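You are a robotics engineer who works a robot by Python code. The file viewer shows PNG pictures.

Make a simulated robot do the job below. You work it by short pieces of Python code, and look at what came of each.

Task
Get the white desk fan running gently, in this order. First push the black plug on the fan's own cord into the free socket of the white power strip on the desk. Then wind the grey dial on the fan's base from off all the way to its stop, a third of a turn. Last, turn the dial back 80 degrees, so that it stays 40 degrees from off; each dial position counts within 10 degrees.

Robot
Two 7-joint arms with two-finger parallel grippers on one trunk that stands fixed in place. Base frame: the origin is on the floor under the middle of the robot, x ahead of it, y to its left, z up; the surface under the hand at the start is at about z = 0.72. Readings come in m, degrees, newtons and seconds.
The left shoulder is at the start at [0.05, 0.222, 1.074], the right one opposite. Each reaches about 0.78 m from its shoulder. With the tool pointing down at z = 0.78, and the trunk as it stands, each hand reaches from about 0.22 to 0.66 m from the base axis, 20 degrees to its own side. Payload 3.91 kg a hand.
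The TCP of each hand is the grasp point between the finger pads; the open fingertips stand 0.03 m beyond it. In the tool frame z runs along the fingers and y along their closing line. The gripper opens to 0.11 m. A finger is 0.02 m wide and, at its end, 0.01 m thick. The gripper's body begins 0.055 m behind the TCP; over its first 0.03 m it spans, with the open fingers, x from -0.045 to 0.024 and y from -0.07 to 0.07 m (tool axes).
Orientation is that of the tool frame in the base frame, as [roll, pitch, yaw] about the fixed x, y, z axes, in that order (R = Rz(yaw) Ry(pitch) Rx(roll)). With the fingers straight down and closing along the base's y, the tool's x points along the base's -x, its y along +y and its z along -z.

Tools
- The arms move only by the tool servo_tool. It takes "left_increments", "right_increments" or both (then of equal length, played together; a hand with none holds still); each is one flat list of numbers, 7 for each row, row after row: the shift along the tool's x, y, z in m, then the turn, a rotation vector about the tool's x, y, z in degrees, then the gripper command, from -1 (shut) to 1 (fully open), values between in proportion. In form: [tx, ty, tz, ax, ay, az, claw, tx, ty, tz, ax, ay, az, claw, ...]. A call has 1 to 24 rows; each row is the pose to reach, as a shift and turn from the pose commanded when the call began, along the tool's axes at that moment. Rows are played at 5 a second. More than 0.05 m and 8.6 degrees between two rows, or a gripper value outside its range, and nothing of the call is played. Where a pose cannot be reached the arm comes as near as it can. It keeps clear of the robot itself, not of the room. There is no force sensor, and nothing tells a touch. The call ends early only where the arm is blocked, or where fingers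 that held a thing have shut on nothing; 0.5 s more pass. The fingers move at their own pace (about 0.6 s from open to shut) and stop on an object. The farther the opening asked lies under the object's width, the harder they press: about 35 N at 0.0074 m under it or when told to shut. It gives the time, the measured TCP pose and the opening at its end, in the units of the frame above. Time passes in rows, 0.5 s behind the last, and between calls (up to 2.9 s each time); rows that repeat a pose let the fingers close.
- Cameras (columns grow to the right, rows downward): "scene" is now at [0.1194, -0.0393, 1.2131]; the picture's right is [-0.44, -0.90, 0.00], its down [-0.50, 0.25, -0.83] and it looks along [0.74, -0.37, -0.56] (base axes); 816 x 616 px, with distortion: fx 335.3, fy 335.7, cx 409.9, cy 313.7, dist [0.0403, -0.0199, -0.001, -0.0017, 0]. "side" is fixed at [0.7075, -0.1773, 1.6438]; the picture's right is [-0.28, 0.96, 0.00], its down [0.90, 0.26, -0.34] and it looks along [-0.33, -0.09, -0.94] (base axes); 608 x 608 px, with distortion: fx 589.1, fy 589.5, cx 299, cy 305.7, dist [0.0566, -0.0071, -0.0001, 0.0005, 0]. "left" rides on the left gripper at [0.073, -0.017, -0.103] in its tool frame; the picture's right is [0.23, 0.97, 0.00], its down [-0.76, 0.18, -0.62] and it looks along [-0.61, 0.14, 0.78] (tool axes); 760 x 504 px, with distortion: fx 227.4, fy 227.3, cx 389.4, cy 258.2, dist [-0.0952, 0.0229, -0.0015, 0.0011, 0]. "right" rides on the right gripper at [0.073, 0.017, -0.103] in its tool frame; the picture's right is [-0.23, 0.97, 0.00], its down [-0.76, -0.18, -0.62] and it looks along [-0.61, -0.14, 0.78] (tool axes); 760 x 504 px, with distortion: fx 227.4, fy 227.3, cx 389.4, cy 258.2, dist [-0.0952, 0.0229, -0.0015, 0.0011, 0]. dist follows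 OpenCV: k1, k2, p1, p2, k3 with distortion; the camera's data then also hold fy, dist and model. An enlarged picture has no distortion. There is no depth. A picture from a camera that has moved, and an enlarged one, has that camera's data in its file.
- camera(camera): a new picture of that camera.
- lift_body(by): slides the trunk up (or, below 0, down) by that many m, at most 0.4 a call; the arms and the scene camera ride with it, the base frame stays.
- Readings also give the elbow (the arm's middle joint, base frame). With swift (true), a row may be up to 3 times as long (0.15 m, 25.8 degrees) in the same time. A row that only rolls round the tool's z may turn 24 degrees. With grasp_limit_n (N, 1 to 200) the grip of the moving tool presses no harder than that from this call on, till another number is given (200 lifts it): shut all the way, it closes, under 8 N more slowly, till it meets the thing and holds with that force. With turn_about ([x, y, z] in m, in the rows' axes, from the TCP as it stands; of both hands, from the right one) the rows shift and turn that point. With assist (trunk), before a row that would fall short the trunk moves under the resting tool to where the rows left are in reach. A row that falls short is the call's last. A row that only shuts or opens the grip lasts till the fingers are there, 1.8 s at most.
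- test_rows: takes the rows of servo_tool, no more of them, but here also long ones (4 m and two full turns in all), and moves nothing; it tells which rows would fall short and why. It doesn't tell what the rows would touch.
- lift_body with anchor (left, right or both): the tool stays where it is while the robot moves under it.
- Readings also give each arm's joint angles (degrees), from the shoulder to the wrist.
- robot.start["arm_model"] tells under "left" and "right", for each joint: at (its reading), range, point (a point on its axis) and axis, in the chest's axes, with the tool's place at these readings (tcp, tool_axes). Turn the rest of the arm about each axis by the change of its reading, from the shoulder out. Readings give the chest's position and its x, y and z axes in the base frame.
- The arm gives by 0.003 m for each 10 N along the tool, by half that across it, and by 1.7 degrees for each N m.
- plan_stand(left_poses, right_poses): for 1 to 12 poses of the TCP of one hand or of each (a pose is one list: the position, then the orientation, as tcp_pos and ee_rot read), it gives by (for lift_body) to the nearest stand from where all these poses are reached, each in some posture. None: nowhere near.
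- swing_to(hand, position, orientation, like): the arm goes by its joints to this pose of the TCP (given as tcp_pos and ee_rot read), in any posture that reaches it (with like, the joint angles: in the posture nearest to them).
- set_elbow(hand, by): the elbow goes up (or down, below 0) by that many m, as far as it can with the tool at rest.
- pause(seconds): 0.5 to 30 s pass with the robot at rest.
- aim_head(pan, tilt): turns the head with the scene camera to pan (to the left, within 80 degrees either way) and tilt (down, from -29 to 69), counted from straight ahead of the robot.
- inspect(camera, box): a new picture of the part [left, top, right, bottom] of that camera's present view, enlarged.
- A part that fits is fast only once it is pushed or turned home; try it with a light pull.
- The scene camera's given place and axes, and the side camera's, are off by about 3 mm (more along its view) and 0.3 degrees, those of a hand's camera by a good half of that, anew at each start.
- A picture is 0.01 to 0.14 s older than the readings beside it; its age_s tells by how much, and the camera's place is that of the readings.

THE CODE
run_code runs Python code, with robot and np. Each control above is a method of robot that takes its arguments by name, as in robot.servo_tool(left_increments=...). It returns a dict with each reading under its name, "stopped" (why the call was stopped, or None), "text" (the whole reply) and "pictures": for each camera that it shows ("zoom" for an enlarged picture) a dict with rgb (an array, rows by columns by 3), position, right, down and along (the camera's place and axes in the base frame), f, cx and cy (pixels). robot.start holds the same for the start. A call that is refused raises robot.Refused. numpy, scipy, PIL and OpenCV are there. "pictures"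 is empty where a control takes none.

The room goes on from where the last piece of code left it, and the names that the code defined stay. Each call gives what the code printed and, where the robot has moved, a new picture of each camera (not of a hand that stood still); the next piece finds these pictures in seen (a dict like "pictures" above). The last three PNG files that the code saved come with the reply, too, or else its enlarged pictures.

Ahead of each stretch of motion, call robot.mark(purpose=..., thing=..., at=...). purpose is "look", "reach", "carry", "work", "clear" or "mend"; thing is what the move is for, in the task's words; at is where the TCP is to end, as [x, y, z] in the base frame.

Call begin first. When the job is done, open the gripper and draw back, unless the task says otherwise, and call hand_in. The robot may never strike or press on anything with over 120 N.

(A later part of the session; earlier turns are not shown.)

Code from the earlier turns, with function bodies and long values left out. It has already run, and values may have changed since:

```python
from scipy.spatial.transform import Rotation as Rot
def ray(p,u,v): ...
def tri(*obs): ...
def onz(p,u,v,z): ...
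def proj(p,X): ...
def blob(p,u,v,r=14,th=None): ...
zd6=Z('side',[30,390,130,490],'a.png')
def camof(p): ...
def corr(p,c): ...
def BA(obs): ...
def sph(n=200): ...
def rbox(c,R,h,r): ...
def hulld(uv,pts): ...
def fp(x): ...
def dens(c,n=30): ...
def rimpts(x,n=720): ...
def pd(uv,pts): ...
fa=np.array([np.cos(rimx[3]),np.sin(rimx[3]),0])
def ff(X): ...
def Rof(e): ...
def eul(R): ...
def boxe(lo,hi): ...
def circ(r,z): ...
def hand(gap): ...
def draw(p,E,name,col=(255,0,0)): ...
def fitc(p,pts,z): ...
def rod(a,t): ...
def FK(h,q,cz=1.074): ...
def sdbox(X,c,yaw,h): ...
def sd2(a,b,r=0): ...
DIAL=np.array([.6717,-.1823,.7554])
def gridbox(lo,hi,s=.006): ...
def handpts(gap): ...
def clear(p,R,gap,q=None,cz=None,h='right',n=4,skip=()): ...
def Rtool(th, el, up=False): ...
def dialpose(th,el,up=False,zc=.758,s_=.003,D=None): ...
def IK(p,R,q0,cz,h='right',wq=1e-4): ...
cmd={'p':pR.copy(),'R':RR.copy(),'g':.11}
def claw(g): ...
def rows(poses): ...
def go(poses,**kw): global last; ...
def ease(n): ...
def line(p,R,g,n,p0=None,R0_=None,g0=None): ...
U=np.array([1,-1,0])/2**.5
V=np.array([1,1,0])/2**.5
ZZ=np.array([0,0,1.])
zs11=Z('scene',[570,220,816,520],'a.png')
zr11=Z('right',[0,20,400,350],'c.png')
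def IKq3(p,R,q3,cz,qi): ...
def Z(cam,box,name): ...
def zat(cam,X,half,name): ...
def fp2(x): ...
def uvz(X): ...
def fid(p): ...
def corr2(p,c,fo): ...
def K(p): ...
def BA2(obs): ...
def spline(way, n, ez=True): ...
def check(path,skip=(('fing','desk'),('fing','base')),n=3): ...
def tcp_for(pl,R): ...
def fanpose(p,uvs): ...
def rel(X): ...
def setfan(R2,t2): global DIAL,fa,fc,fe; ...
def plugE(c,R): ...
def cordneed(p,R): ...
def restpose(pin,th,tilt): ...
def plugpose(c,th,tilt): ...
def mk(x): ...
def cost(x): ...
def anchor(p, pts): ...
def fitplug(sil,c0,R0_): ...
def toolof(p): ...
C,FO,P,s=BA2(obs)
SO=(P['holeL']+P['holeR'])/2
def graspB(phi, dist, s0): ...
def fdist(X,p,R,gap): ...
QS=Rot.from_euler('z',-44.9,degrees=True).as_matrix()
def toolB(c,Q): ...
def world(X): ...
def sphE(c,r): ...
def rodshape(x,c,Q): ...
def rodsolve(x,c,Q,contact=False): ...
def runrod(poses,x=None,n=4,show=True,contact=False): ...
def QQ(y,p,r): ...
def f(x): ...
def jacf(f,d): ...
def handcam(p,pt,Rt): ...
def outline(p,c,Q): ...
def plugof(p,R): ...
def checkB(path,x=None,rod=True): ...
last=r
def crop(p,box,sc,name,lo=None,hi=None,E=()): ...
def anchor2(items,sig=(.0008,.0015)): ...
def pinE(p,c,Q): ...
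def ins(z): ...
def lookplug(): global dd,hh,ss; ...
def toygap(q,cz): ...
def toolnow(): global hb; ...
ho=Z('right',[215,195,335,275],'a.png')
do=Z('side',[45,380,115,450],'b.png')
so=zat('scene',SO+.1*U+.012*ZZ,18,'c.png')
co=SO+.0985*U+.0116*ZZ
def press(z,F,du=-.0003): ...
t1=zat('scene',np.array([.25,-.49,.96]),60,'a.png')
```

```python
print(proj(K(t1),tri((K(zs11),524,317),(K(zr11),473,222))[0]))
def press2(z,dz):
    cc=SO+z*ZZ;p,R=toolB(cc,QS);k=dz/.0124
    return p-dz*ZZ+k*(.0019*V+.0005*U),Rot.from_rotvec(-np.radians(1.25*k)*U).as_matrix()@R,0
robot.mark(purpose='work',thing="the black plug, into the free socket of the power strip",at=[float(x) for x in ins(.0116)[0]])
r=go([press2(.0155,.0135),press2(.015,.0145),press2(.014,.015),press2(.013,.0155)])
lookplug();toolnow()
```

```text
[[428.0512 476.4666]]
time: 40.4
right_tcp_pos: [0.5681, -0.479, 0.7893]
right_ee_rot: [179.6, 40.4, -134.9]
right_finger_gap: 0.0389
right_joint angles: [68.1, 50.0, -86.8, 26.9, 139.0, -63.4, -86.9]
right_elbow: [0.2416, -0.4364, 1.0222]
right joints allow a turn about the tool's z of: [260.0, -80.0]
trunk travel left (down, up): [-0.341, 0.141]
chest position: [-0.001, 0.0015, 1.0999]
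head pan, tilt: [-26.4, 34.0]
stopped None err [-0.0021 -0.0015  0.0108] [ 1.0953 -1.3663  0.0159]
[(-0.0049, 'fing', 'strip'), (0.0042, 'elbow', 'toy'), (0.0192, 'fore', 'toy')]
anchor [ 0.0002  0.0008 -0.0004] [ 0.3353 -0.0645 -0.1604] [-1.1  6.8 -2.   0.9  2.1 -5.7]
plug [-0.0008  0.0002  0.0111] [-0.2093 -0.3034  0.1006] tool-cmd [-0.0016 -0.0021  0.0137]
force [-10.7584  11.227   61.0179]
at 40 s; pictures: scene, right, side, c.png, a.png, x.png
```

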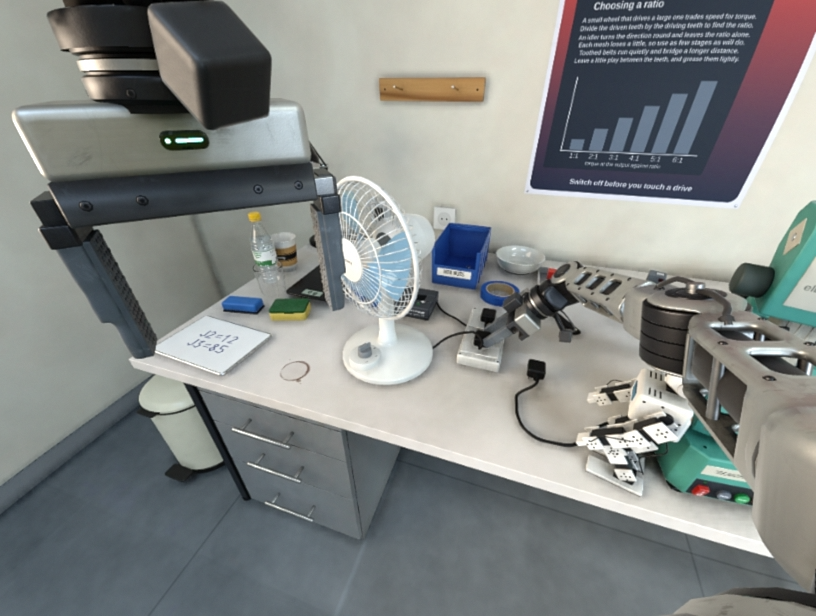

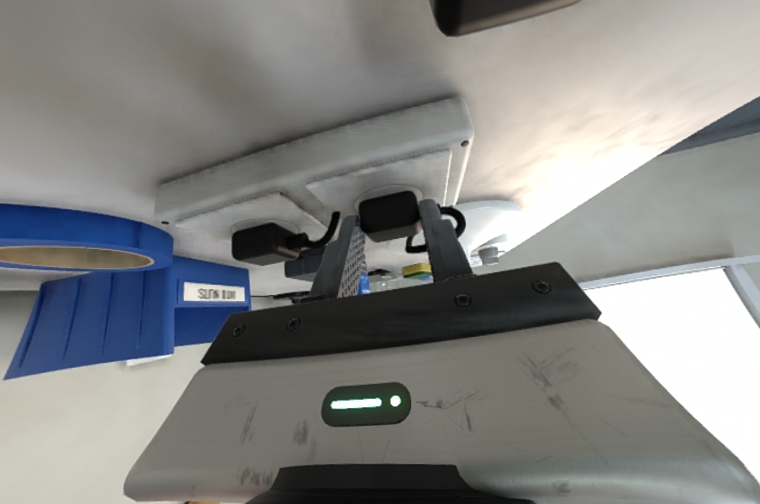

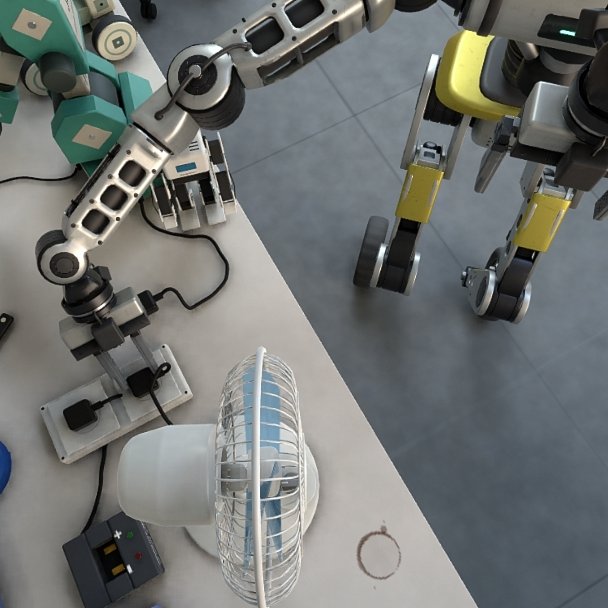

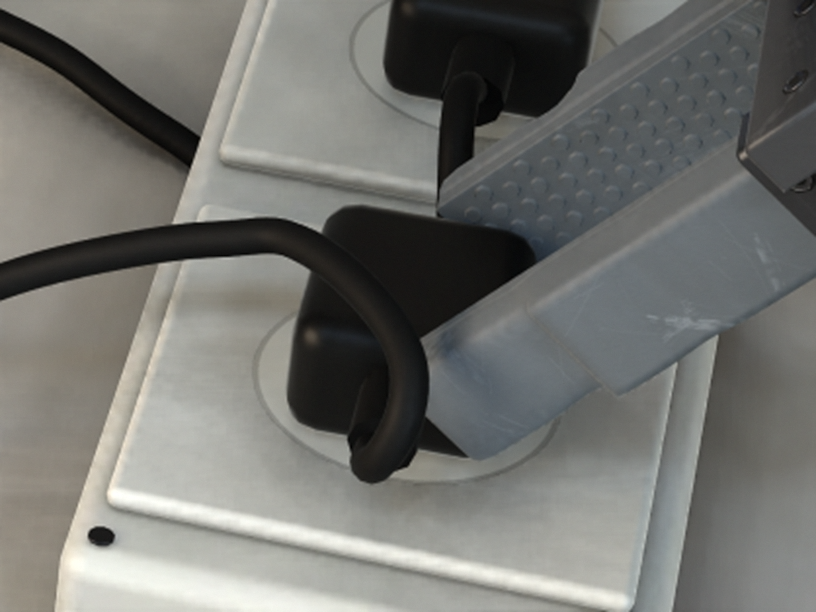

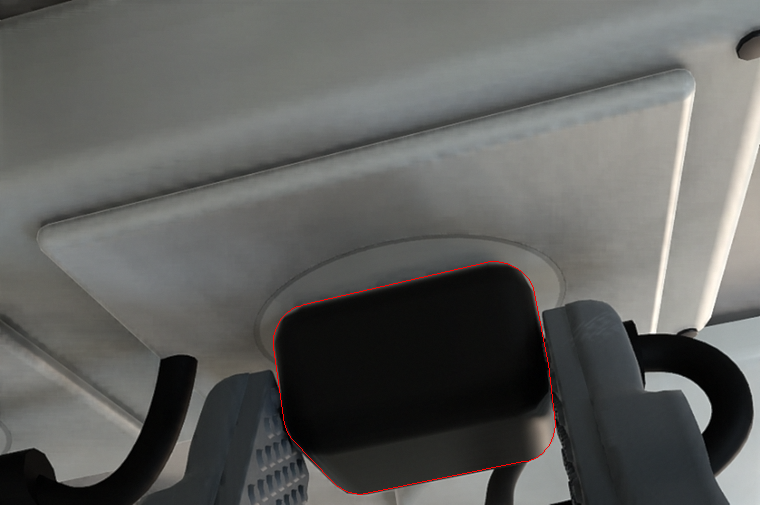

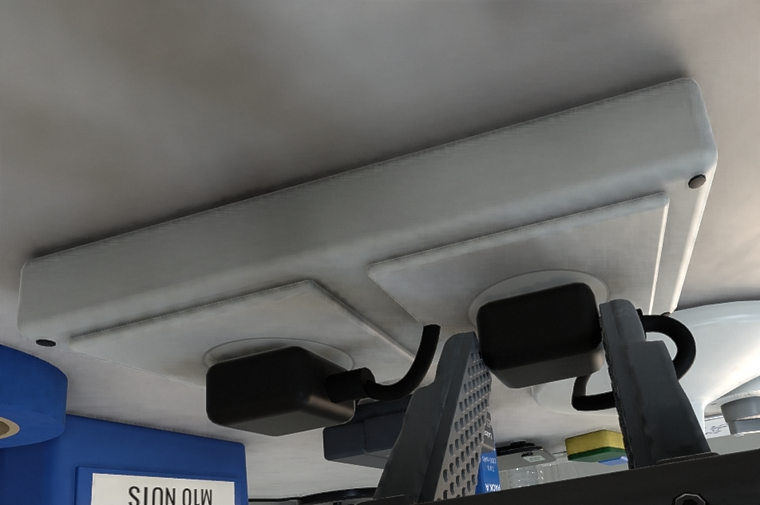

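```python
hseat=hh
robot.mark(purpose='work',thing="the black plug, a light pull to check it",at=[float(x) for x in ins(.0116)[0]])
r=go([press2(.0118,d) for d in (.009,.004,0,-.0025)])
lookplug()
def toolnow2():
    hb=Z('right',[150,70,490,296],'x.png')
    pts={k:blob(hb,*proj(K(hb),P[k])[0],12)[1:] for k in ('scrR','scrFR')}
    anchor2([(hb,k,uv) for k,uv in pts.items()])
    p_,R_=toolof(hb);c_,Q_=plugof(p_,R_);print('plug',QS.T@(c_-SO),Rot.from_matrix(QS.T@Q_).as_rotvec(degrees=True),'tool-cmd',QS.T@(p_-cmd['p']))
toolnow2()
```

```text
time: 41.4
right_tcp_pos: [0.568, -0.4789, 0.7892]
right_ee_rot: [179.6, 40.2, -135.0]
right_finger_gap: 0.0389
right_joint angles: [68.2, 52.0, -86.7, 31.0, 138.0, -61.7, -85.1]
right_elbow: [0.2349, -0.441, 1.0269]
right joints allow a turn about the tool's z of: [260.0, -90.0]
trunk travel left (down, up): [-0.341, 0.141]
chest position: [-0.0006, -0.0016, 1.0989]
head pan, tilt: [-26.4, 34.0]
stopped None err [ 0.0003  0.     -0.0061] [-0.3295  0.0581 -0.0868]
[(0.0025, 'elbow', 'toy'), (0.0122, 'fing', 'strip'), (0.0175, 'fore', 'toy')]
anchor [-0.0009  0.      0.0006] [ 0.003  -0.0881  0.1537] [-0.   1.1 -0.3 -1.4]
plug [-0.001   0.0014  0.0106] [-0.0669 -0.1381 -0.2058] tool-cmd [-0.001   0.0019 -0.0036]
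at 41 s; pictures: scene, side, c.png, a.png, x.png
```

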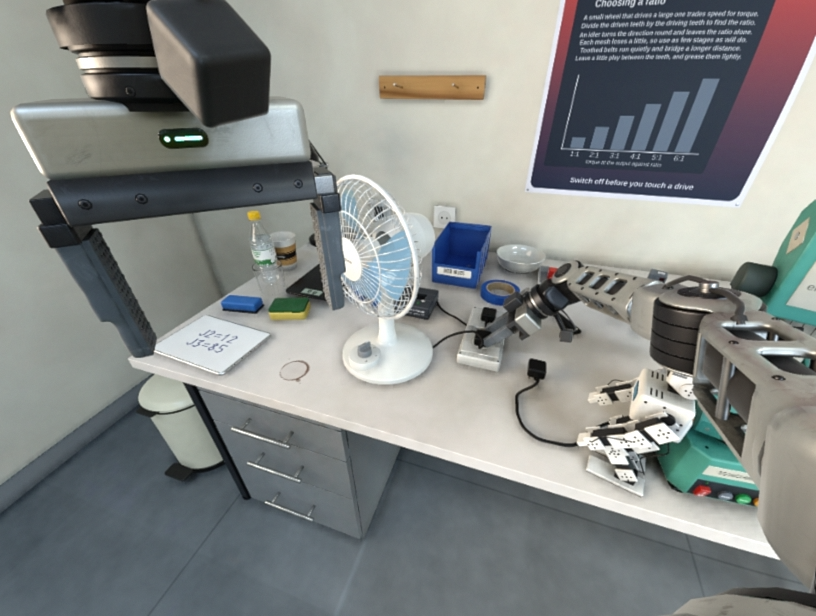

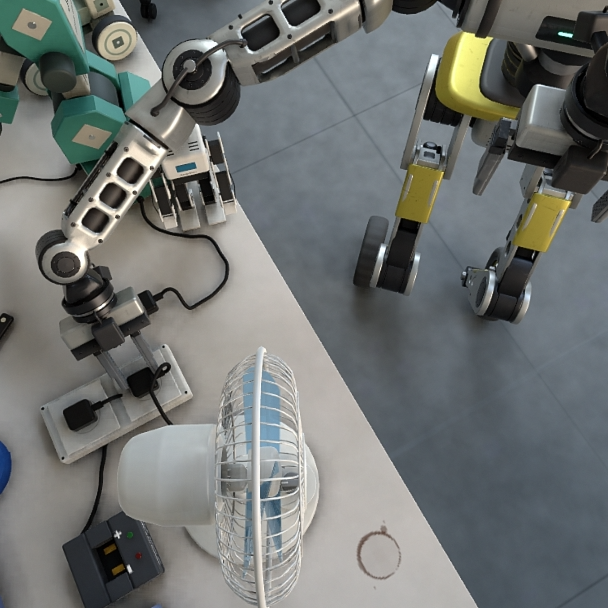

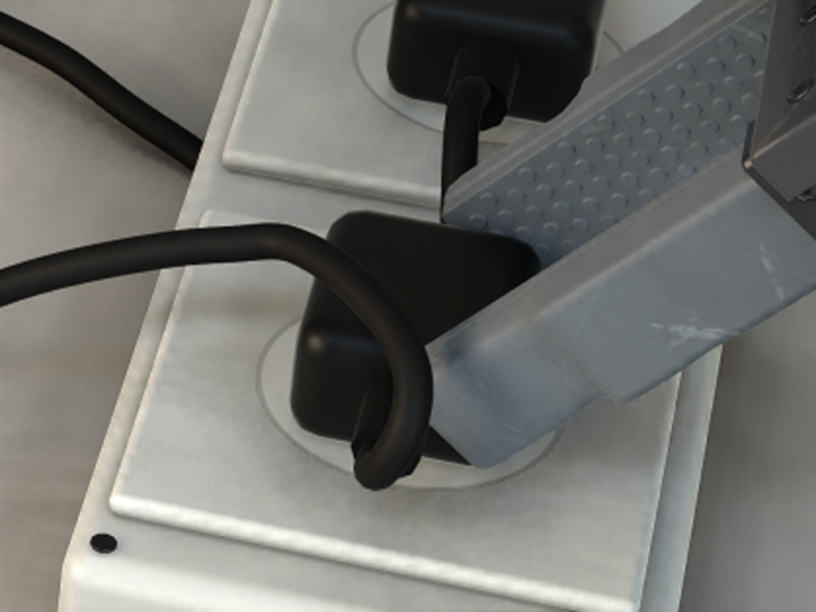

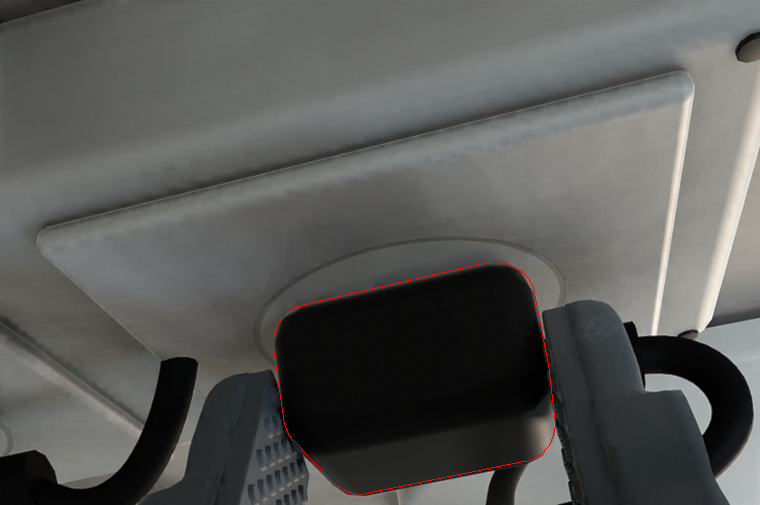

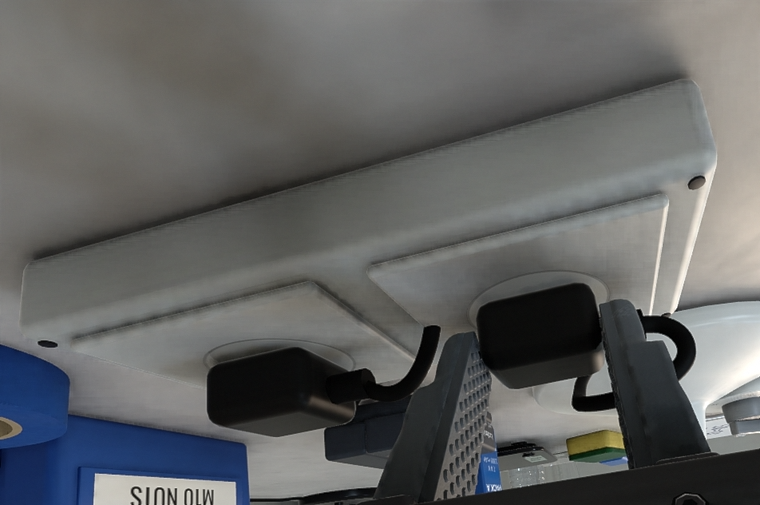

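```python
print('DIAL',DIAL,'a dir',np.degrees(np.arctan2(fa[1],fa[0])))
EL=25
def dp(th,back=0,el=None,zc=None):
    p,R=dialpose(th,EL if el is None else el,zc=DIAL[2]+.0025 if zc is None else zc,s_=.003);return p-back*R[:,2],R
for cz in (1.02,1.04,1.06):
    q=np.array([80,30,-118,75,10,-45,110.]);print('cz',cz)
    for th in (180,160,140,125,120,140,160,180,190,195,200,205):
        p,R=dp(th);q,e=IKq3(p,R,-115,cz,q)
        if th not in(140,160): print(th,q.round(0),round(e,4),toygap(q,cz),clear(p,R,.032,q,cz,n=3,skip=(('fing','desk'),('fing','base'),('fing','ped'))))
```

```text
DIAL [ 0.665  -0.2028  0.7578] a dir 106.9409494253027
cz 1.02
180 [  86.   37. -115.   87.    7.  -46.  105.] 0.0 (np.float64(0.033), np.float64(0.064)) [(0.0135, 'box', 'cageS'), (0.0137, 'cam', 'desk'), (0.0137, 'fing', 'neck')]
125 [  82.    1. -115.   44.   39.  -87.  114.] 0.0 (np.float64(0.17), np.float64(0.196)) [(0.0157, 'cam', 'desk'), (0.0294, 'fing', 'neck'), (0.032, 'box', 'cageS')]
120 [  80.   -4. -115.   33.   41.  -87.  112.] 0.0 (np.float64(0.187), np.float64(0.212)) [(0.0145, 'cam', 'desk'), (0.031, 'fing', 'neck'), (0.0344, 'box', 'cageS')]
180 [  86.   37. -115.   87.    7.  -46.  105.] 0.0 (np.float64(0.033), np.float64(0.064)) [(0.0135, 'box', 'cageS'), (0.0137, 'cam', 'desk'), (0.0137, 'fing', 'neck')]
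190 [  86.   41. -115.   86.    2.  -32.  103.] 0.0 (np.float64(0.021), np.float64(0.045)) [(0.013, 'fing', 'neck'), (0.0137, 'cam', 'desk'), (0.0138, 'box', 'cageS')]
195 [  86.   43. -115.   85.   -0.  -25.  102.] 0.0 (np.float64(0.019), np.float64(0.037)) [(0.0131, 'fing', 'neck'), (0.0137, 'box', 'cage'), (0.0137, 'cam', 'desk')]
200 [  86.   44. -115.   83.   -4.  -18.  103.] 0.0 (np.float64(0.016), np.float64(0.031)) [(0.013, 'box', 'cage'), (0.0136, 'fing', 'neck'), (0.0137, 'cam', 'desk')]
205 [  86.   45. -115.   81.  -11.  -10.  108.] 0.0 (np.float64(0.014), np.float64(0.028)) [(0.012, 'fing', 'neck'), (0.0122, 'box', 'cage'), (0.0122, 'elbow', 'toy')]
cz 1.04
180 [  84.   36. -115.   85.    4.  -45.  107.] 0.0 (np.float64(0.042), np.float64(0.071)) [(0.0135, 'box', 'cageS'), (0.0137, 'cam', 'desk'), (0.0137, 'fing', 'neck')]
125 [  79.   -0. -115.   40.   37.  -85.  114.] 0.0 (np.float64(0.179), np.float64(0.203)) [(0.0157, 'cam', 'desk'), (0.0294, 'fing', 'neck'), (0.032, 'box', 'cageS')]
120 [  77.   -7. -115.   27.   40.  -84.  111.] 0.0 (np.float64(0.199), np.float64(0.222)) [(0.0145, 'cam', 'desk'), (0.031, 'fing', 'neck'), (0.0344, 'box', 'cageS')]
180 [  84.   36. -115.   85.    4.  -45.  107.] 0.0 (np.float64(0.042), np.float64(0.071)) [(0.0135, 'box', 'cageS'), (0.0137, 'cam', 'desk'), (0.0137, 'fing', 'neck')]
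190 [  84.   40. -115.   84.   -2.  -32.  106.] 0.0 (np.float64(0.032), np.float64(0.052)) [(0.013, 'fing', 'neck'), (0.0137, 'cam', 'desk'), (0.0138, 'box', 'cageS')]
195 [  84.   42. -115.   83.   -6.  -25.  107.] 0.0 (np.float64(0.029), np.float64(0.045)) [(0.0131, 'fing', 'neck'), (0.0137, 'box', 'cage'), (0.0137, 'cam', 'desk')]
200 [  84.   43. -115.   81.  -11.  -18.  110.] 0.0 (np.float64(0.026), np.float64(0.04)) [(0.013, 'box', 'cage'), (0.0136, 'fing', 'neck'), (0.0137, 'cam', 'desk')]
205 [  83.   43. -115.   78.  -23.  -11.  119.] 0.0 (np.float64(0.024), np.float64(0.036)) [(0.012, 'fing', 'neck'), (0.0122, 'box', 'cage'), (0.0132, 'box', 'cageS')]
cz 1.06
180 [  81.   35. -115.   82.    1.  -44.  109.] 0.0 (np.float64(0.052), np.float64(0.078)) [(0.0135, 'box', 'cageS'), (0.0137, 'cam', 'desk'), (0.0137, 'fing', 'neck')]
125 [  76.   -2. -115.   35.   36.  -82.  114.] 0.0 (np.float64(0.188), np.float64(0.211)) [(0.0157, 'cam', 'desk'), (0.0294, 'fing', 'neck'), (0.032, 'box', 'cageS')]
120 [  73.  -11. -115.   16.   39.  -79.  110.] 0.0 (np.float64(0.218), np.float64(0.237)) [(0.0145, 'cam', 'desk'), (0.031, 'fing', 'neck'), (0.0344, 'box', 'cageS')]
180 [  81.   35. -115.   82.    1.  -44.  109.] 0.0 (np.float64(0.052), np.float64(0.078)) [(0.0135, 'box', 'cageS'), (0.0137, 'cam', 'desk'), (0.0137, 'fing', 'neck')]
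190 [  81.   39. -115.   82.   -6.  -31.  110.] 0.0 (np.float64(0.042), np.float64(0.06)) [(0.013, 'fing', 'neck'), (0.0137, 'cam', 'desk'), (0.0138, 'box', 'cageS')]
195 [  81.   40. -115.   80.  -11.  -25.  112.] 0.0 (np.float64(0.038), np.float64(0.053)) [(0.0131, 'fing', 'neck'), (0.0137, 'box', 'cage'), (0.0137, 'cam', 'desk')]
200 [  81.   41. -115.   78.  -19.  -18.  117.] 0.0 (np.float64(0.036), np.float64(0.048)) [(0.013, 'box', 'cage'), (0.0136, 'fing', 'neck'), (0.0137, 'cam', 'desk')]
205 [  81.   42. -115.   76.  -34.  -11.  130.] 0.0 (np.float64(0.035), np.float64(0.045)) [(0.012, 'fing', 'neck'), (0.0122, 'box', 'cage'), (0.0132, 'box', 'cageS')]
at 41 s; pictures: none, as the robot has not moved
```

```python
p_seat,R_seat=press2(.0112,0)[:2]
TH0=184
stg=dp(TH0,.055)[0]+.05*ZZ;Rst=dp(TH0)[1];print(stg)
sv=dict(cmd);cmd['p'],cmd['R'],cmd['g']=p_seat,R_seat,.05
way=[(p_seat-.02*R_seat[:,2]+.012*ZZ,R_seat,.05),(np.array([.548,-.462,.865]),Rtool(218,53),.05),(np.array([.512,-.36,.875]),Rtool(198,42),.05),(np.array([.53,-.255,.858]),Rtool(186,29),.05),(np.array([.555,-.212,.852]),Rst,.048)]
path=spline(way,18);cmd.update(sv)
for q3 in (-85,-110):
    q=np.array(last['right_joint angles']);pp,Rp=p_seat,R_seat
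    for p,R,g in path:
        q,e=IKq3(p,R,q3,1.099,q);print(p.round(3),round(np.linalg.norm(p-pp),3),round(np.degrees(Rot.from_matrix(R@Rp.T).magnitude()),1),q.round(0)[3:],round(e,4),toygap(q,1.099),clear(p,R,g,q,1.099,n=3));pp,Rp=p,R
print(robot.test_rows(right_increments=rows(path))['text'])
for b in (.09,.06,.04,.02,0): p,R=dp(TH0,b);print(b,p.round(3),clear(p,R,.046,n=3,skip=(('fing','ped'),('fing','base'))))
```

```text
[ 0.5953 -0.2077  0.8552]
[ 0.564 -0.484  0.803] 0.012 0.0 [ 32. 136. -63. -84.] 0.0 (np.float64(0.023), np.float64(0.018)) [(0.0064, 'elbow', 'toy'), (0.0195, 'fing', 'strip'), (0.0214, 'fore', 'toy')]
[ 0.56  -0.488  0.815] 0.014 0.0 [ 36. 135. -63. -82.] 0.0 (np.float64(0.03), np.float64(0.025)) [(0.0124, 'elbow', 'toy'), (0.0274, 'fore', 'toy'), (0.03, 'fore', 'teal')]
[ 0.557 -0.486  0.83 ] 0.016 0.6 [ 42. 132. -62. -78.] 0.0 (np.float64(0.04), np.float64(0.034)) [(0.0219, 'elbow', 'toy'), (0.0244, 'fore', 'teal'), (0.0253, 'elbow', 'teal')]
[ 0.553 -0.478  0.849] 0.02 2.8 [ 52. 127. -59. -68.] 0.0 (np.float64(0.052), np.float64(0.046)) [(0.0215, 'elbow', 'teal'), (0.0243, 'fore', 'teal'), (0.0352, 'elbow', 'toy')]
[ 0.549 -0.466  0.863] 0.019 3.7 [ 61. 120. -56. -57.] 0.0 (np.float64(0.062), np.float64(0.055)) [(0.0218, 'elbow', 'teal'), (0.0301, 'fore', 'teal'), (0.0454, 'elbow', 'toy')]
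[ 0.543 -0.451  0.868] 0.016 3.6 [ 70. 115. -51. -48.] 0.0 (np.float64(0.066), np.float64(0.056)) [(0.0232, 'elbow', 'teal'), (0.0377, 'fore', 'teal'), (0.0486, 'elbow', 'toy')]
[ 0.534 -0.431  0.871] 0.022 4.8 [ 80. 109. -45. -36.] 0.0 (np.float64(0.075), np.float64(0.053)) [(0.0263, 'elbow', 'teal'), (0.0413, 'fore', 'teal'), (0.0503, 'elbow', 'toy')]
[ 0.523 -0.407  0.873] 0.026 5.6 [ 91. 100. -37. -21.] 0.0 (np.float64(0.086), np.float64(0.049)) [(0.0313, 'elbow', 'teal'), (0.0473, 'fore', 'teal'), (0.0504, 'elbow', 'toy')]
[ 0.515 -0.382  0.875] 0.027 5.7 [100.  85. -31.  -1.] 0.0 (np.float64(0.093), np.float64(0.045)) [(0.0325, 'elbow', 'teal'), (0.0475, 'fore', 'toy'), (0.0485, 'elbow', 'toy')]
[ 0.512 -0.357  0.875] 0.025 4.9 [106.  66. -29.  20.] 0.0 (np.float64(0.091), np.float64(0.04)) [(0.0335, 'elbow', 'teal'), (0.0434, 'fore', 'toy'), (0.0442, 'elbow', 'toy')]
[ 0.514 -0.333  0.873] 0.025 4.5 [110.  47. -30.  42.] 0.0 (np.float64(0.081), np.float64(0.037)) [(0.0338, 'elbow', 'teal'), (0.037, 'elbow', 'toy'), (0.0392, 'fore', 'toy')]
[ 0.517 -0.308  0.869] 0.025 4.5 [113.  29. -34.  60.] 0.0 (np.float64(0.065), np.float64(0.033)) [(0.0272, 'elbow', 'toy'), (0.0355, 'fore', 'toy'), (0.0369, 'elbow', 'teal')]
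[ 0.522 -0.285  0.864] 0.024 3.9 [114.  17. -39.  72.] 0.0 (np.float64(0.046), np.float64(0.028)) [(0.0172, 'elbow', 'toy'), (0.0304, 'fore', 'toy'), (0.0445, 'elbow', 'teal')]
[ 0.527 -0.264  0.86 ] 0.022 3.1 [114.   9. -43.  79.] 0.0 (np.float64(0.028), np.float64(0.022)) [(0.0101, 'elbow', 'toy'), (0.0251, 'fore', 'toy'), (0.0411, 'fing', 'cageS')]
[ 0.533 -0.247  0.857] 0.018 2.1 [114.   4. -47.  82.] 0.0 (np.float64(0.013), np.float64(0.017)) [(0.0098, 'elbow', 'toy'), (0.0248, 'fore', 'toy'), (0.0363, 'fing', 'cageS')]
[ 0.54  -0.233  0.855] 0.016 1.6 [112.   1. -49.  85.] 0.0 (np.float64(0.005), np.float64(0.011)) [(0.0067, 'elbow', 'toy'), (0.0302, 'fore', 'toy'), (0.0323, 'fing', 'cageS')]
[ 0.548 -0.221  0.853] 0.014 1.2 [111.  -1. -51.  86.] 0.0 (np.float64(0.002), np.float64(0.007)) [(0.0061, 'elbow', 'toy'), (0.0306, 'fing', 'cage'), (0.0307, 'box', 'cageS')]
[ 0.555 -0.212  0.852] 0.011 0.8 [109.  -2. -52.  86.] 0.0 (np.float64(0.003), np.float64(0.004)) [(0.0045, 'elbow', 'toy'), (0.0256, 'box', 'cageS'), (0.0267, 'fing', 'cage')]
[ 0.564 -0.484  0.803] 0.012 0.0 [ 32. 156. -60. -89.] 0.0 (np.float64(0.038), np.float64(0.037)) [(0.0195, 'fing', 'strip'), (0.0246, 'elbow', 'toy'), (0.0396, 'fore', 'toy')]
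[ 0.56  -0.488  0.815] 0.014 0.0 [ 36. 154. -60. -87.] 0.0 (np.float64(0.047), np.float64(0.043)) [(0.0313, 'elbow', 'toy'), (0.0322, 'fing', 'strip'), (0.0327, 'fore', 'teal')]
[ 0.557 -0.486  0.83 ] 0.016 0.6 [ 42. 150. -58. -83.] 0.0 (np.float64(0.059), np.float64(0.053)) [(0.0266, 'elbow', 'teal'), (0.027, 'fore', 'teal'), (0.0417, 'elbow', 'toy')]
[ 0.553 -0.478  0.849] 0.02 2.8 [ 52. 142. -55. -74.] 0.0 (np.float64(0.074), np.float64(0.065)) [(0.0228, 'elbow', 'teal'), (0.0261, 'fore', 'teal'), (0.0561, 'elbow', 'toy')]
[ 0.549 -0.466  0.863] 0.019 3.7 [ 61. 134. -51. -62.] 0.0 (np.float64(0.085), np.float64(0.073)) [(0.0229, 'elbow', 'teal'), (0.0312, 'fore', 'teal'), (0.0667, 'elbow', 'toy')]
[ 0.543 -0.451  0.868] 0.016 3.6 [ 70. 127. -46. -52.] 0.0 (np.float64(0.089), np.float64(0.072)) [(0.0242, 'elbow', 'teal'), (0.0383, 'fore', 'teal'), (0.0691, 'elbow', 'toy')]
[ 0.534 -0.431  0.871] 0.022 4.8 [ 80. 118. -40. -39.] 0.0 (np.float64(0.095), np.float64(0.066)) [(0.027, 'elbow', 'teal'), (0.042, 'fore', 'teal'), (0.0669, 'cam', 'toy')]
[ 0.523 -0.407  0.873] 0.026 5.6 [ 91. 106. -33. -23.] 0.0 (np.float64(0.101), np.float64(0.058)) [(0.0319, 'elbow', 'teal'), (0.0478, 'fore', 'teal'), (0.061, 'fore', 'toy')]
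[ 0.515 -0.382  0.875] 0.027 5.7 [100.  88. -27.  -1.] 0.0 (np.float64(0.105), np.float64(0.053)) [(0.0321, 'elbow', 'teal'), (0.0554, 'fore', 'toy'), (0.0566, 'fore', 'teal')]
[ 0.512 -0.357  0.875] 0.025 4.9 [106.  66. -25.  24.] 0.0 (np.float64(0.104), np.float64(0.049)) [(0.0321, 'elbow', 'teal'), (0.0518, 'fore', 'toy'), (0.0583, 'elbow', 'toy')]
[ 0.514 -0.333  0.873] 0.025 4.5 [110.  43. -26.  49.] 0.0 (np.float64(0.096), np.float64(0.047)) [(0.0329, 'elbow', 'teal'), (0.0498, 'fore', 'toy'), (0.0531, 'elbow', 'toy')]
[ 0.517 -0.308  0.869] 0.025 4.5 [113.  24. -31.  70.] 0.0 (np.float64(0.083), np.float64(0.046)) [(0.0377, 'elbow', 'teal'), (0.0461, 'elbow', 'toy'), (0.0493, 'fore', 'toy')]
[ 0.522 -0.285  0.864] 0.024 3.9 [114.  12. -37.  84.] 0.0 (np.float64(0.07), np.float64(0.046)) [(0.0386, 'elbow', 'toy'), (0.0462, 'elbow', 'teal'), (0.0463, 'fing', 'cage')]
[ 0.527 -0.264  0.86 ] 0.022 3.1 [114.   5. -42.  92.] 0.0 (np.float64(0.06), np.float64(0.046)) [(0.0342, 'elbow', 'toy'), (0.0411, 'fing', 'cageS'), (0.0423, 'fing', 'cage')]
[ 0.533 -0.247  0.857] 0.018 2.1 [114.   1. -47.  97.] 0.0 (np.float64(0.055), np.float64(0.047)) [(0.0358, 'elbow', 'toy'), (0.0363, 'fing', 'cageS'), (0.0409, 'fing', 'cage')]
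[ 0.54  -0.233  0.855] 0.016 1.6 [112.  -1. -49.  99.] 0.0 (np.float64(0.05), np.float64(0.048)) [(0.0323, 'fing', 'cageS'), (0.0359, 'fing', 'cage'), (0.0367, 'box', 'cageS')]
[ 0.548 -0.221  0.853] 0.014 1.2 [111.  -2. -51. 101.] 0.0 (np.float64(0.047), np.float64(0.05)) [(0.0306, 'fing', 'cage'), (0.0307, 'box', 'cageS'), (0.0314, 'fing', 'cageS')]
[ 0.555 -0.212  0.852] 0.011 0.8 [109.  -3. -52. 102.] 0.0 (np.float64(0.046), np.float64(0.053)) [(0.0256, 'box', 'cageS'), (0.0267, 'fing', 'cage'), (0.0275, 'fing', 'cageS')]
every row is in reach
0.09 [ 0.564 -0.21   0.82 ] [(0.0343, 'box', 'cageS'), (0.0393, 'box', 'cage'), (0.051, 'body', 'cageS')]
0.06 [ 0.591 -0.208  0.807] [(0.0223, 'box', 'cageS'), (0.0262, 'box', 'cage'), (0.0391, 'cam', 'desk')]
0.04 [ 0.609 -0.207  0.799] [(0.0168, 'box', 'cageS'), (0.0201, 'box', 'cage'), (0.03, 'fing', 'neck')]
0.02 [ 0.627 -0.205  0.79 ] [(0.014, 'box', 'cageS'), (0.0163, 'box', 'cage'), (0.0168, 'fing', 'neck')]
0 [ 0.645 -0.204  0.782] [(0.0066, 'fing', 'neck'), (0.0137, 'cam', 'desk'), (0.0138, 'box', 'cageS')]
at 41 s; pictures: scene, side
```

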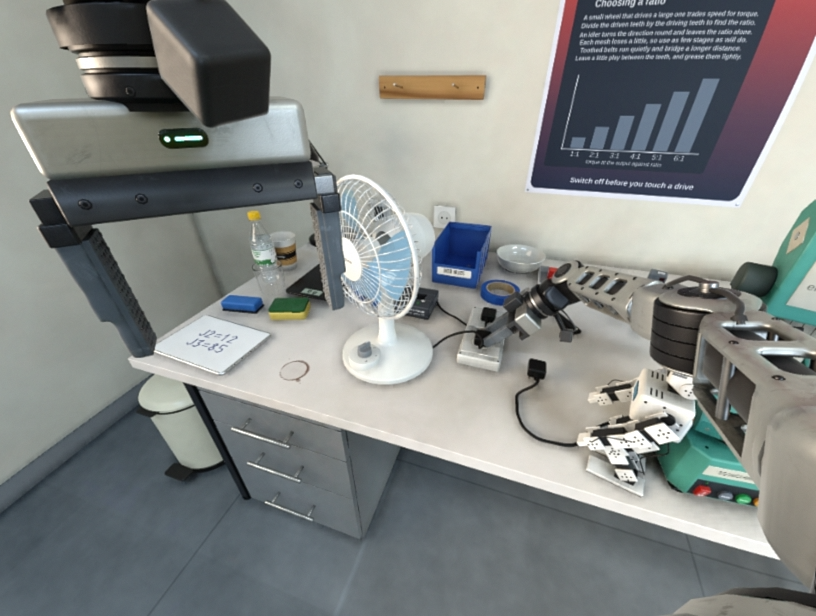

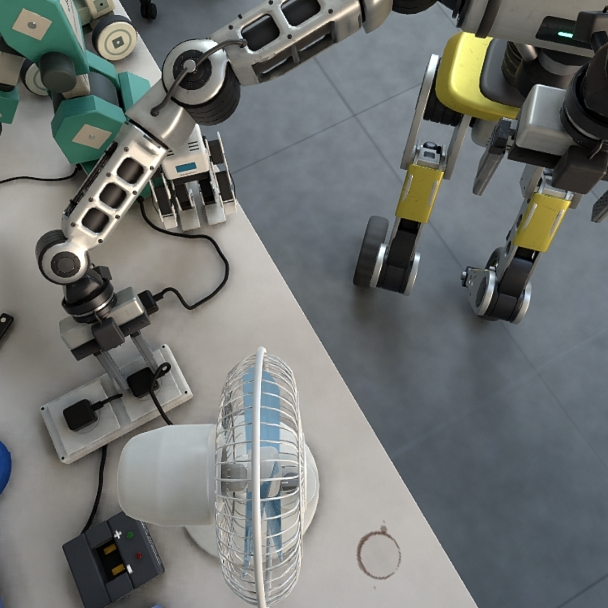

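```python
q=np.array([80,30,-118,75,10,-45,110.])
for th in (197,180,160,140,132,129,127,140,160,180,190,197,203,207,209,212):
    p,R=dp(th);q,e=IKq3(p,R,-118,1.099,q)
    print(th,q.round(0),round(e,4),toygap(q,1.099),clear(p,R,.032,q,1.099,n=4,skip=(('fing','desk'),('fing','base'),('fing','ped'))))
robot.mark(purpose='clear',thing="the black plug, now in its socket",at=[float(x) for x in path[9][0]])
r=go([(p_seat,R_seat,.036),(p_seat,R_seat,.05)]+path[:10])
q=np.array(last['right_joint angles']);print(toygap(q,1.099))
for q3 in (-100,-115,-125): print(q3,FK('right',IKq3(cmd['p'],cmd['R'],q3,1.099,q)[0],1.099)[2][3])
sp=zat('scene',SO+.012*ZZ+.03*U,28,'a.png');dpz=zat('side',SO+.012*ZZ+.04*U,70,'b.png')
```

```text
197 [  77.   37. -118.   74.  -26.  -22.  128.] 0.0 (np.float64(0.065), np.float64(0.075)) [(0.0132, 'fing', 'neck'), (0.0135, 'box', 'cage'), (0.0137, 'cam', 'desk'), (0.0145, 'box', 'cageS')]
180 [  77.   32. -118.   76.   -4.  -43.  117.] 0.0 (np.float64(0.08), np.float64(0.099)) [(0.0135, 'box', 'cageS'), (0.0137, 'cam', 'desk'), (0.0137, 'fing', 'neck'), (0.0162, 'box', 'cage')]
160 [  77.   21. -118.   70.   11.  -62.  118.] 0.0 (np.float64(0.119), np.float64(0.136)) [(0.0138, 'cam', 'desk'), (0.0148, 'box', 'cageS'), (0.017, 'fing', 'neck'), (0.0236, 'box', 'cage')]
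140 [  75.    7. -118.   52.   27.  -74.  119.] 0.0 (np.float64(0.158), np.float64(0.186)) [(0.0163, 'cam', 'desk'), (0.0231, 'fing', 'neck'), (0.0235, 'box', 'cageS'), (0.0331, 'box', 'cage')]
132 [  73.    0. -118.   39.   32.  -76.  118.] 0.0 (np.float64(0.182), np.float64(0.21)) [(0.0161, 'cam', 'desk'), (0.0265, 'fing', 'neck'), (0.0282, 'box', 'cageS'), (0.0368, 'box', 'cage')]
129 [  72.   -3. -118.   33.   34.  -76.  116.] 0.0 (np.float64(0.194), np.float64(0.22)) [(0.0159, 'cam', 'desk'), (0.0279, 'fing', 'neck'), (0.0299, 'box', 'cageS'), (0.0381, 'box', 'cage')]
127 [  71.   -6. -118.   27.   36.  -76.  115.] 0.0 (np.float64(0.204), np.float64(0.228)) [(0.0158, 'cam', 'desk'), (0.0287, 'fing', 'neck'), (0.031, 'box', 'cageS'), (0.0389, 'box', 'cage')]
140 [  75.    7. -118.   52.   27.  -74.  119.] 0.0 (np.float64(0.158), np.float64(0.186)) [(0.0163, 'cam', 'desk'), (0.0231, 'fing', 'neck'), (0.0235, 'box', 'cageS'), (0.0331, 'box', 'cage')]
160 [  77.   21. -118.   70.   11.  -62.  118.] 0.0 (np.float64(0.119), np.float64(0.136)) [(0.0138, 'cam', 'desk'), (0.0148, 'box', 'cageS'), (0.017, 'fing', 'neck'), (0.0236, 'box', 'cage')]
180 [  77.   32. -118.   76.   -4.  -43.  117.] 0.0 (np.float64(0.08), np.float64(0.099)) [(0.0135, 'box', 'cageS'), (0.0137, 'cam', 'desk'), (0.0137, 'fing', 'neck'), (0.0162, 'box', 'cage')]
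190 [  77.   35. -118.   76.  -15.  -31.  120.] 0.0 (np.float64(0.069), np.float64(0.082)) [(0.013, 'fing', 'neck'), (0.0137, 'cam', 'desk'), (0.0138, 'box', 'cageS'), (0.0142, 'box', 'cage')]
197 [  77.   37. -118.   74.  -26.  -22.  128.] 0.0 (np.float64(0.065), np.float64(0.075)) [(0.0132, 'fing', 'neck'), (0.0135, 'box', 'cage'), (0.0137, 'cam', 'desk'), (0.0145, 'box', 'cageS')]
203 [  77.   38. -118.   71.  -46.  -16.  143.] 0.0 (np.float64(0.062), np.float64(0.071)) [(0.0126, 'box', 'cage'), (0.0131, 'fing', 'neck'), (0.0136, 'box', 'cageS'), (0.0137, 'cam', 'desk')]
207 [  77.   38. -118.   68.  -68.  -13.  164.] 0.0 (np.float64(0.061), np.float64(0.069)) [(0.0111, 'fing', 'neck'), (0.0118, 'box', 'cage'), (0.0128, 'box', 'cageS'), (0.0137, 'cam', 'desk')]
209 [  74.   39. -112.   67.  -81.  -10.  172.] 0.0016 (np.float64(0.046), np.float64(0.057)) [(0.0102, 'fing', 'neck'), (0.0113, 'box', 'cage'), (0.0123, 'box', 'cageS'), (0.0137, 'cam', 'desk')]
212 [  71.   41. -105.   68.  -87.   -6.  172.] 0.0094 (np.float64(0.029), np.float64(0.043)) [(0.0089, 'fing', 'neck'), (0.0106, 'box', 'cage'), (0.0116, 'box', 'cageS'), (0.0137, 'cam', 'desk')]
time: 44.4
right_tcp_pos: [0.5095, -0.3533, 0.875]
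right_ee_rot: [179.6, 48.2, -162.6]
right_finger_gap: 0.0501
right_joint angles: [84.8, 79.3, -103.1, 106.6, 65.7, -26.2, 23.5]
right_elbow: [0.1225, -0.5107, 1.0878]
right joints allow a turn about the tool's z of: [150.0, -210.0]
trunk travel left (down, up): [-0.341, 0.141]
chest position: [-0.0003, -0.0007, 1.1004]
head pan, tilt: [-26.4, 34.0]
stopped None err [-0.0025  0.0038  0.    ] [0.2079 0.2031 0.1157]
(np.float64(0.101), np.float64(0.046))
-100 [ 0.124  -0.5115  1.0854]
-115 [ 0.1282 -0.5107  1.0978]
-125 [ 0.1316 -0.5097  1.1074]
at 44 s; pictures: scene, right, side, a.png, b.png
```

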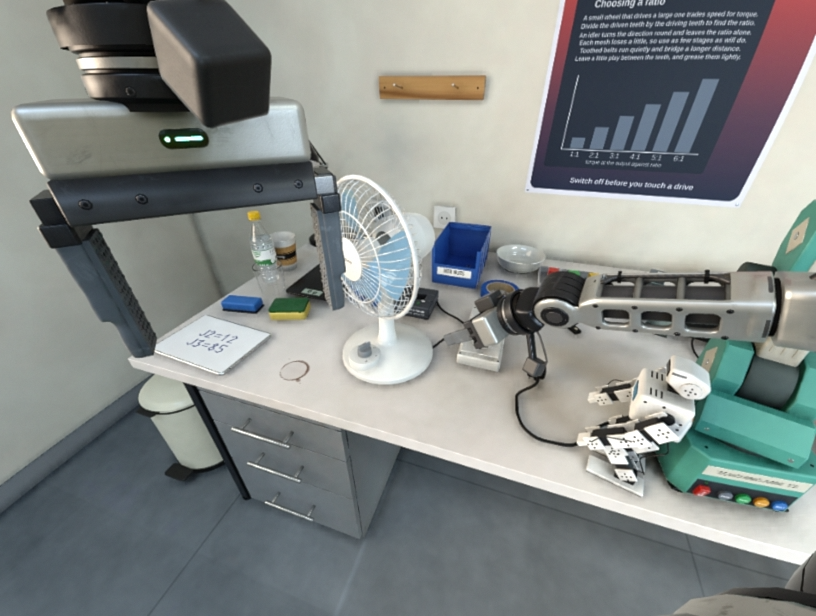

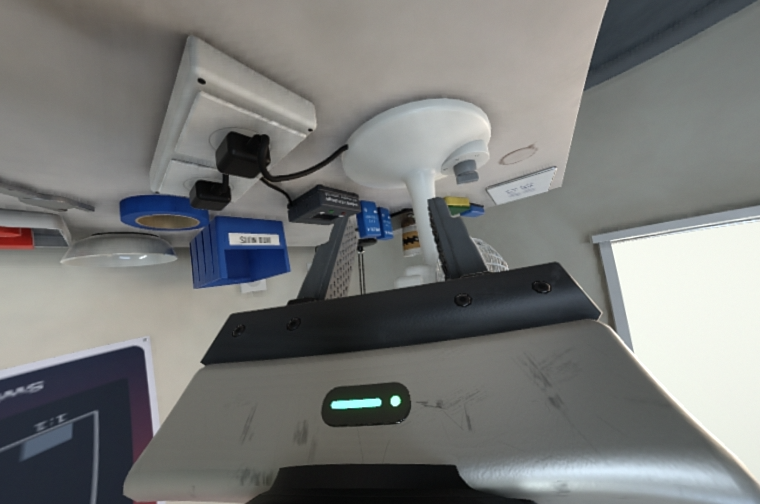

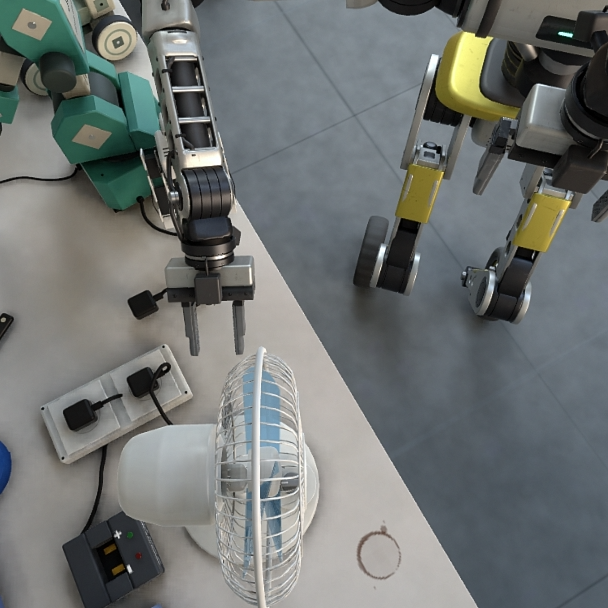

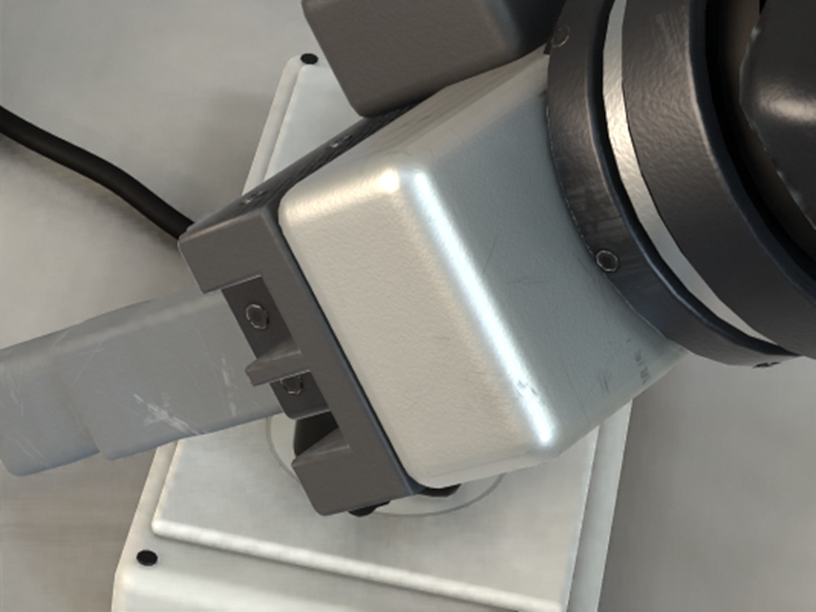

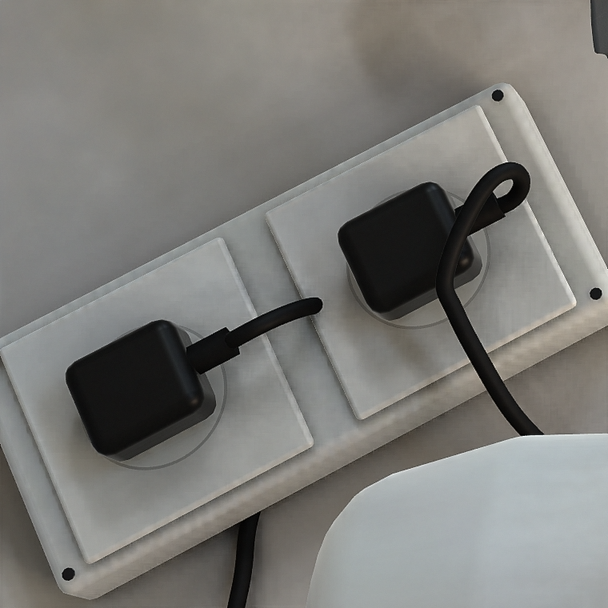

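```python
hk=Z('right',[180,60,345,200],'a.png')
anchor2([(hk,k,blob(hk,*proj(K(hk),P[k])[0],20)[1:]) for k in ('scrR','scrL')])
pt_,Rt_=toolof(hk);print('tool-cmd',pt_-cmd['p'],Rot.from_matrix(Rt_@cmd['R'].T).as_rotvec(degrees=True))
draw(K(hk),outline(K(hk),SO+.0118*ZZ,QS),'a.png')
cmd['p'],cmd['R']=pt_,Rt_
TH0=195
way=[(np.array([.527,-.285,.852]),Rtool(196,31),.046),(*dp(TH0,.075),.044),(*dp(TH0,.035),.044)]
path=spline(way,12)
for q3 in (-105,-120):
    q=np.array(last['right_joint angles']);o=[]
    for p,R,g in path:
        q,e=IKq3(p,R,q3,1.099,q);o.append((min(toygap(q,1.099)),clear(p,R,g,q,1.099,n=1)[0]))
    print(q3,o)
print(robot.test_rows(right_increments=rows(path))['text'])
if min(x[1][0] for x in o)>.012:
    robot.mark(purpose='reach',thing="the grey dial on the fan's base",at=[float(x) for x in dp(TH0)[0]])
    r=robot.set_elbow(hand='right',by=.02);last=r;print(r['right_joint angles'])
    if r['right_joint angles'][2]<-112:
        r=go(path);print(toygap(np.array(last['right_joint angles']),1.099))
        hd=zat('right',DIAL+.01*ZZ,55,'a.png');sd=zat('scene',DIAL+.01*ZZ,24,'b.png');ld=zat('left',DIAL+.01*ZZ,22,'c.png')
```

```text
anchor [-0.0009  0.0005  0.    ] [-0.0118 -0.0302 -0.0353] [-0.   0.1 -0.2 -0. ]
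tool-cmd [-0.002   0.0032  0.0007] [0.0507 0.1103 0.113 ]
-105 [(np.float64(0.044), (0.0323, 'elbow', 'teal')), (np.float64(0.04), (0.0326, 'elbow', 'teal')), (np.float64(0.036), (0.0342, 'elbow', 'teal')), (np.float64(0.032), (0.0331, 'elbow', 'toy')), (np.float64(0.029), (0.0247, 'elbow', 'toy')), (np.float64(0.026), (0.0157, 'elbow', 'toy')), (np.float64(0.024), (0.0125, 'elbow', 'toy')), (np.float64(0.023), (0.0143, 'elbow', 'toy')), (np.float64(0.022), (0.0175, 'elbow', 'toy')), (np.float64(0.019), (0.0202, 'elbow', 'toy')), (np.float64(0.02), (0.0184, 'box', 'cage')), (np.float64(0.022), (0.016, 'box', 'cage'))]
-120 [(np.float64(0.05), (0.0322, 'elbow', 'teal')), (np.float64(0.047), (0.033, 'elbow', 'teal')), (np.float64(0.044), (0.0355, 'elbow', 'teal')), (np.float64(0.042), (0.0406, 'elbow', 'teal')), (np.float64(0.042), (0.0388, 'elbow', 'toy')), (np.float64(0.043), (0.0326, 'elbow', 'toy')), (np.float64(0.045), (0.0325, 'elbow', 'toy')), (np.float64(0.049), (0.0347, 'box', 'cage')), (np.float64(0.051), (0.028, 'box', 'cage')), (np.float64(0.053), (0.0225, 'box', 'cage')), (np.float64(0.057), (0.0184, 'box', 'cage')), (np.float64(0.061), (0.016, 'box', 'cage'))]
every row is in reach
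[100.5, 78.0, -121.2, 106.5, 65.0, -23.0, 26.9]
time: 48.3
right_tcp_pos: [0.614, -0.2177, 0.7927]
right_ee_rot: [179.9, 64.9, -165.2]
right_finger_gap: 0.0442
right_joint angles: [62.2, 46.6, -92.6, 84.9, -9.9, -25.1, 93.4]
right_elbow: [0.2427, -0.4257, 0.997]
right joints allow a turn about the tool's z of: [210.0, -320.0]
trunk travel left (down, up): [-0.341, 0.141]
chest position: [0.0005, -0.0002, 1.0983]
head pan, tilt: [-26.4, 34.0]
stopped None err [-0.001  -0.0015 -0.0041] [ 0.0152  0.1075 -0.1094]
(np.float64(0.009), np.float64(0.007))
at 48 s; pictures: scene, right, side, a.png, b.png, c.png
```

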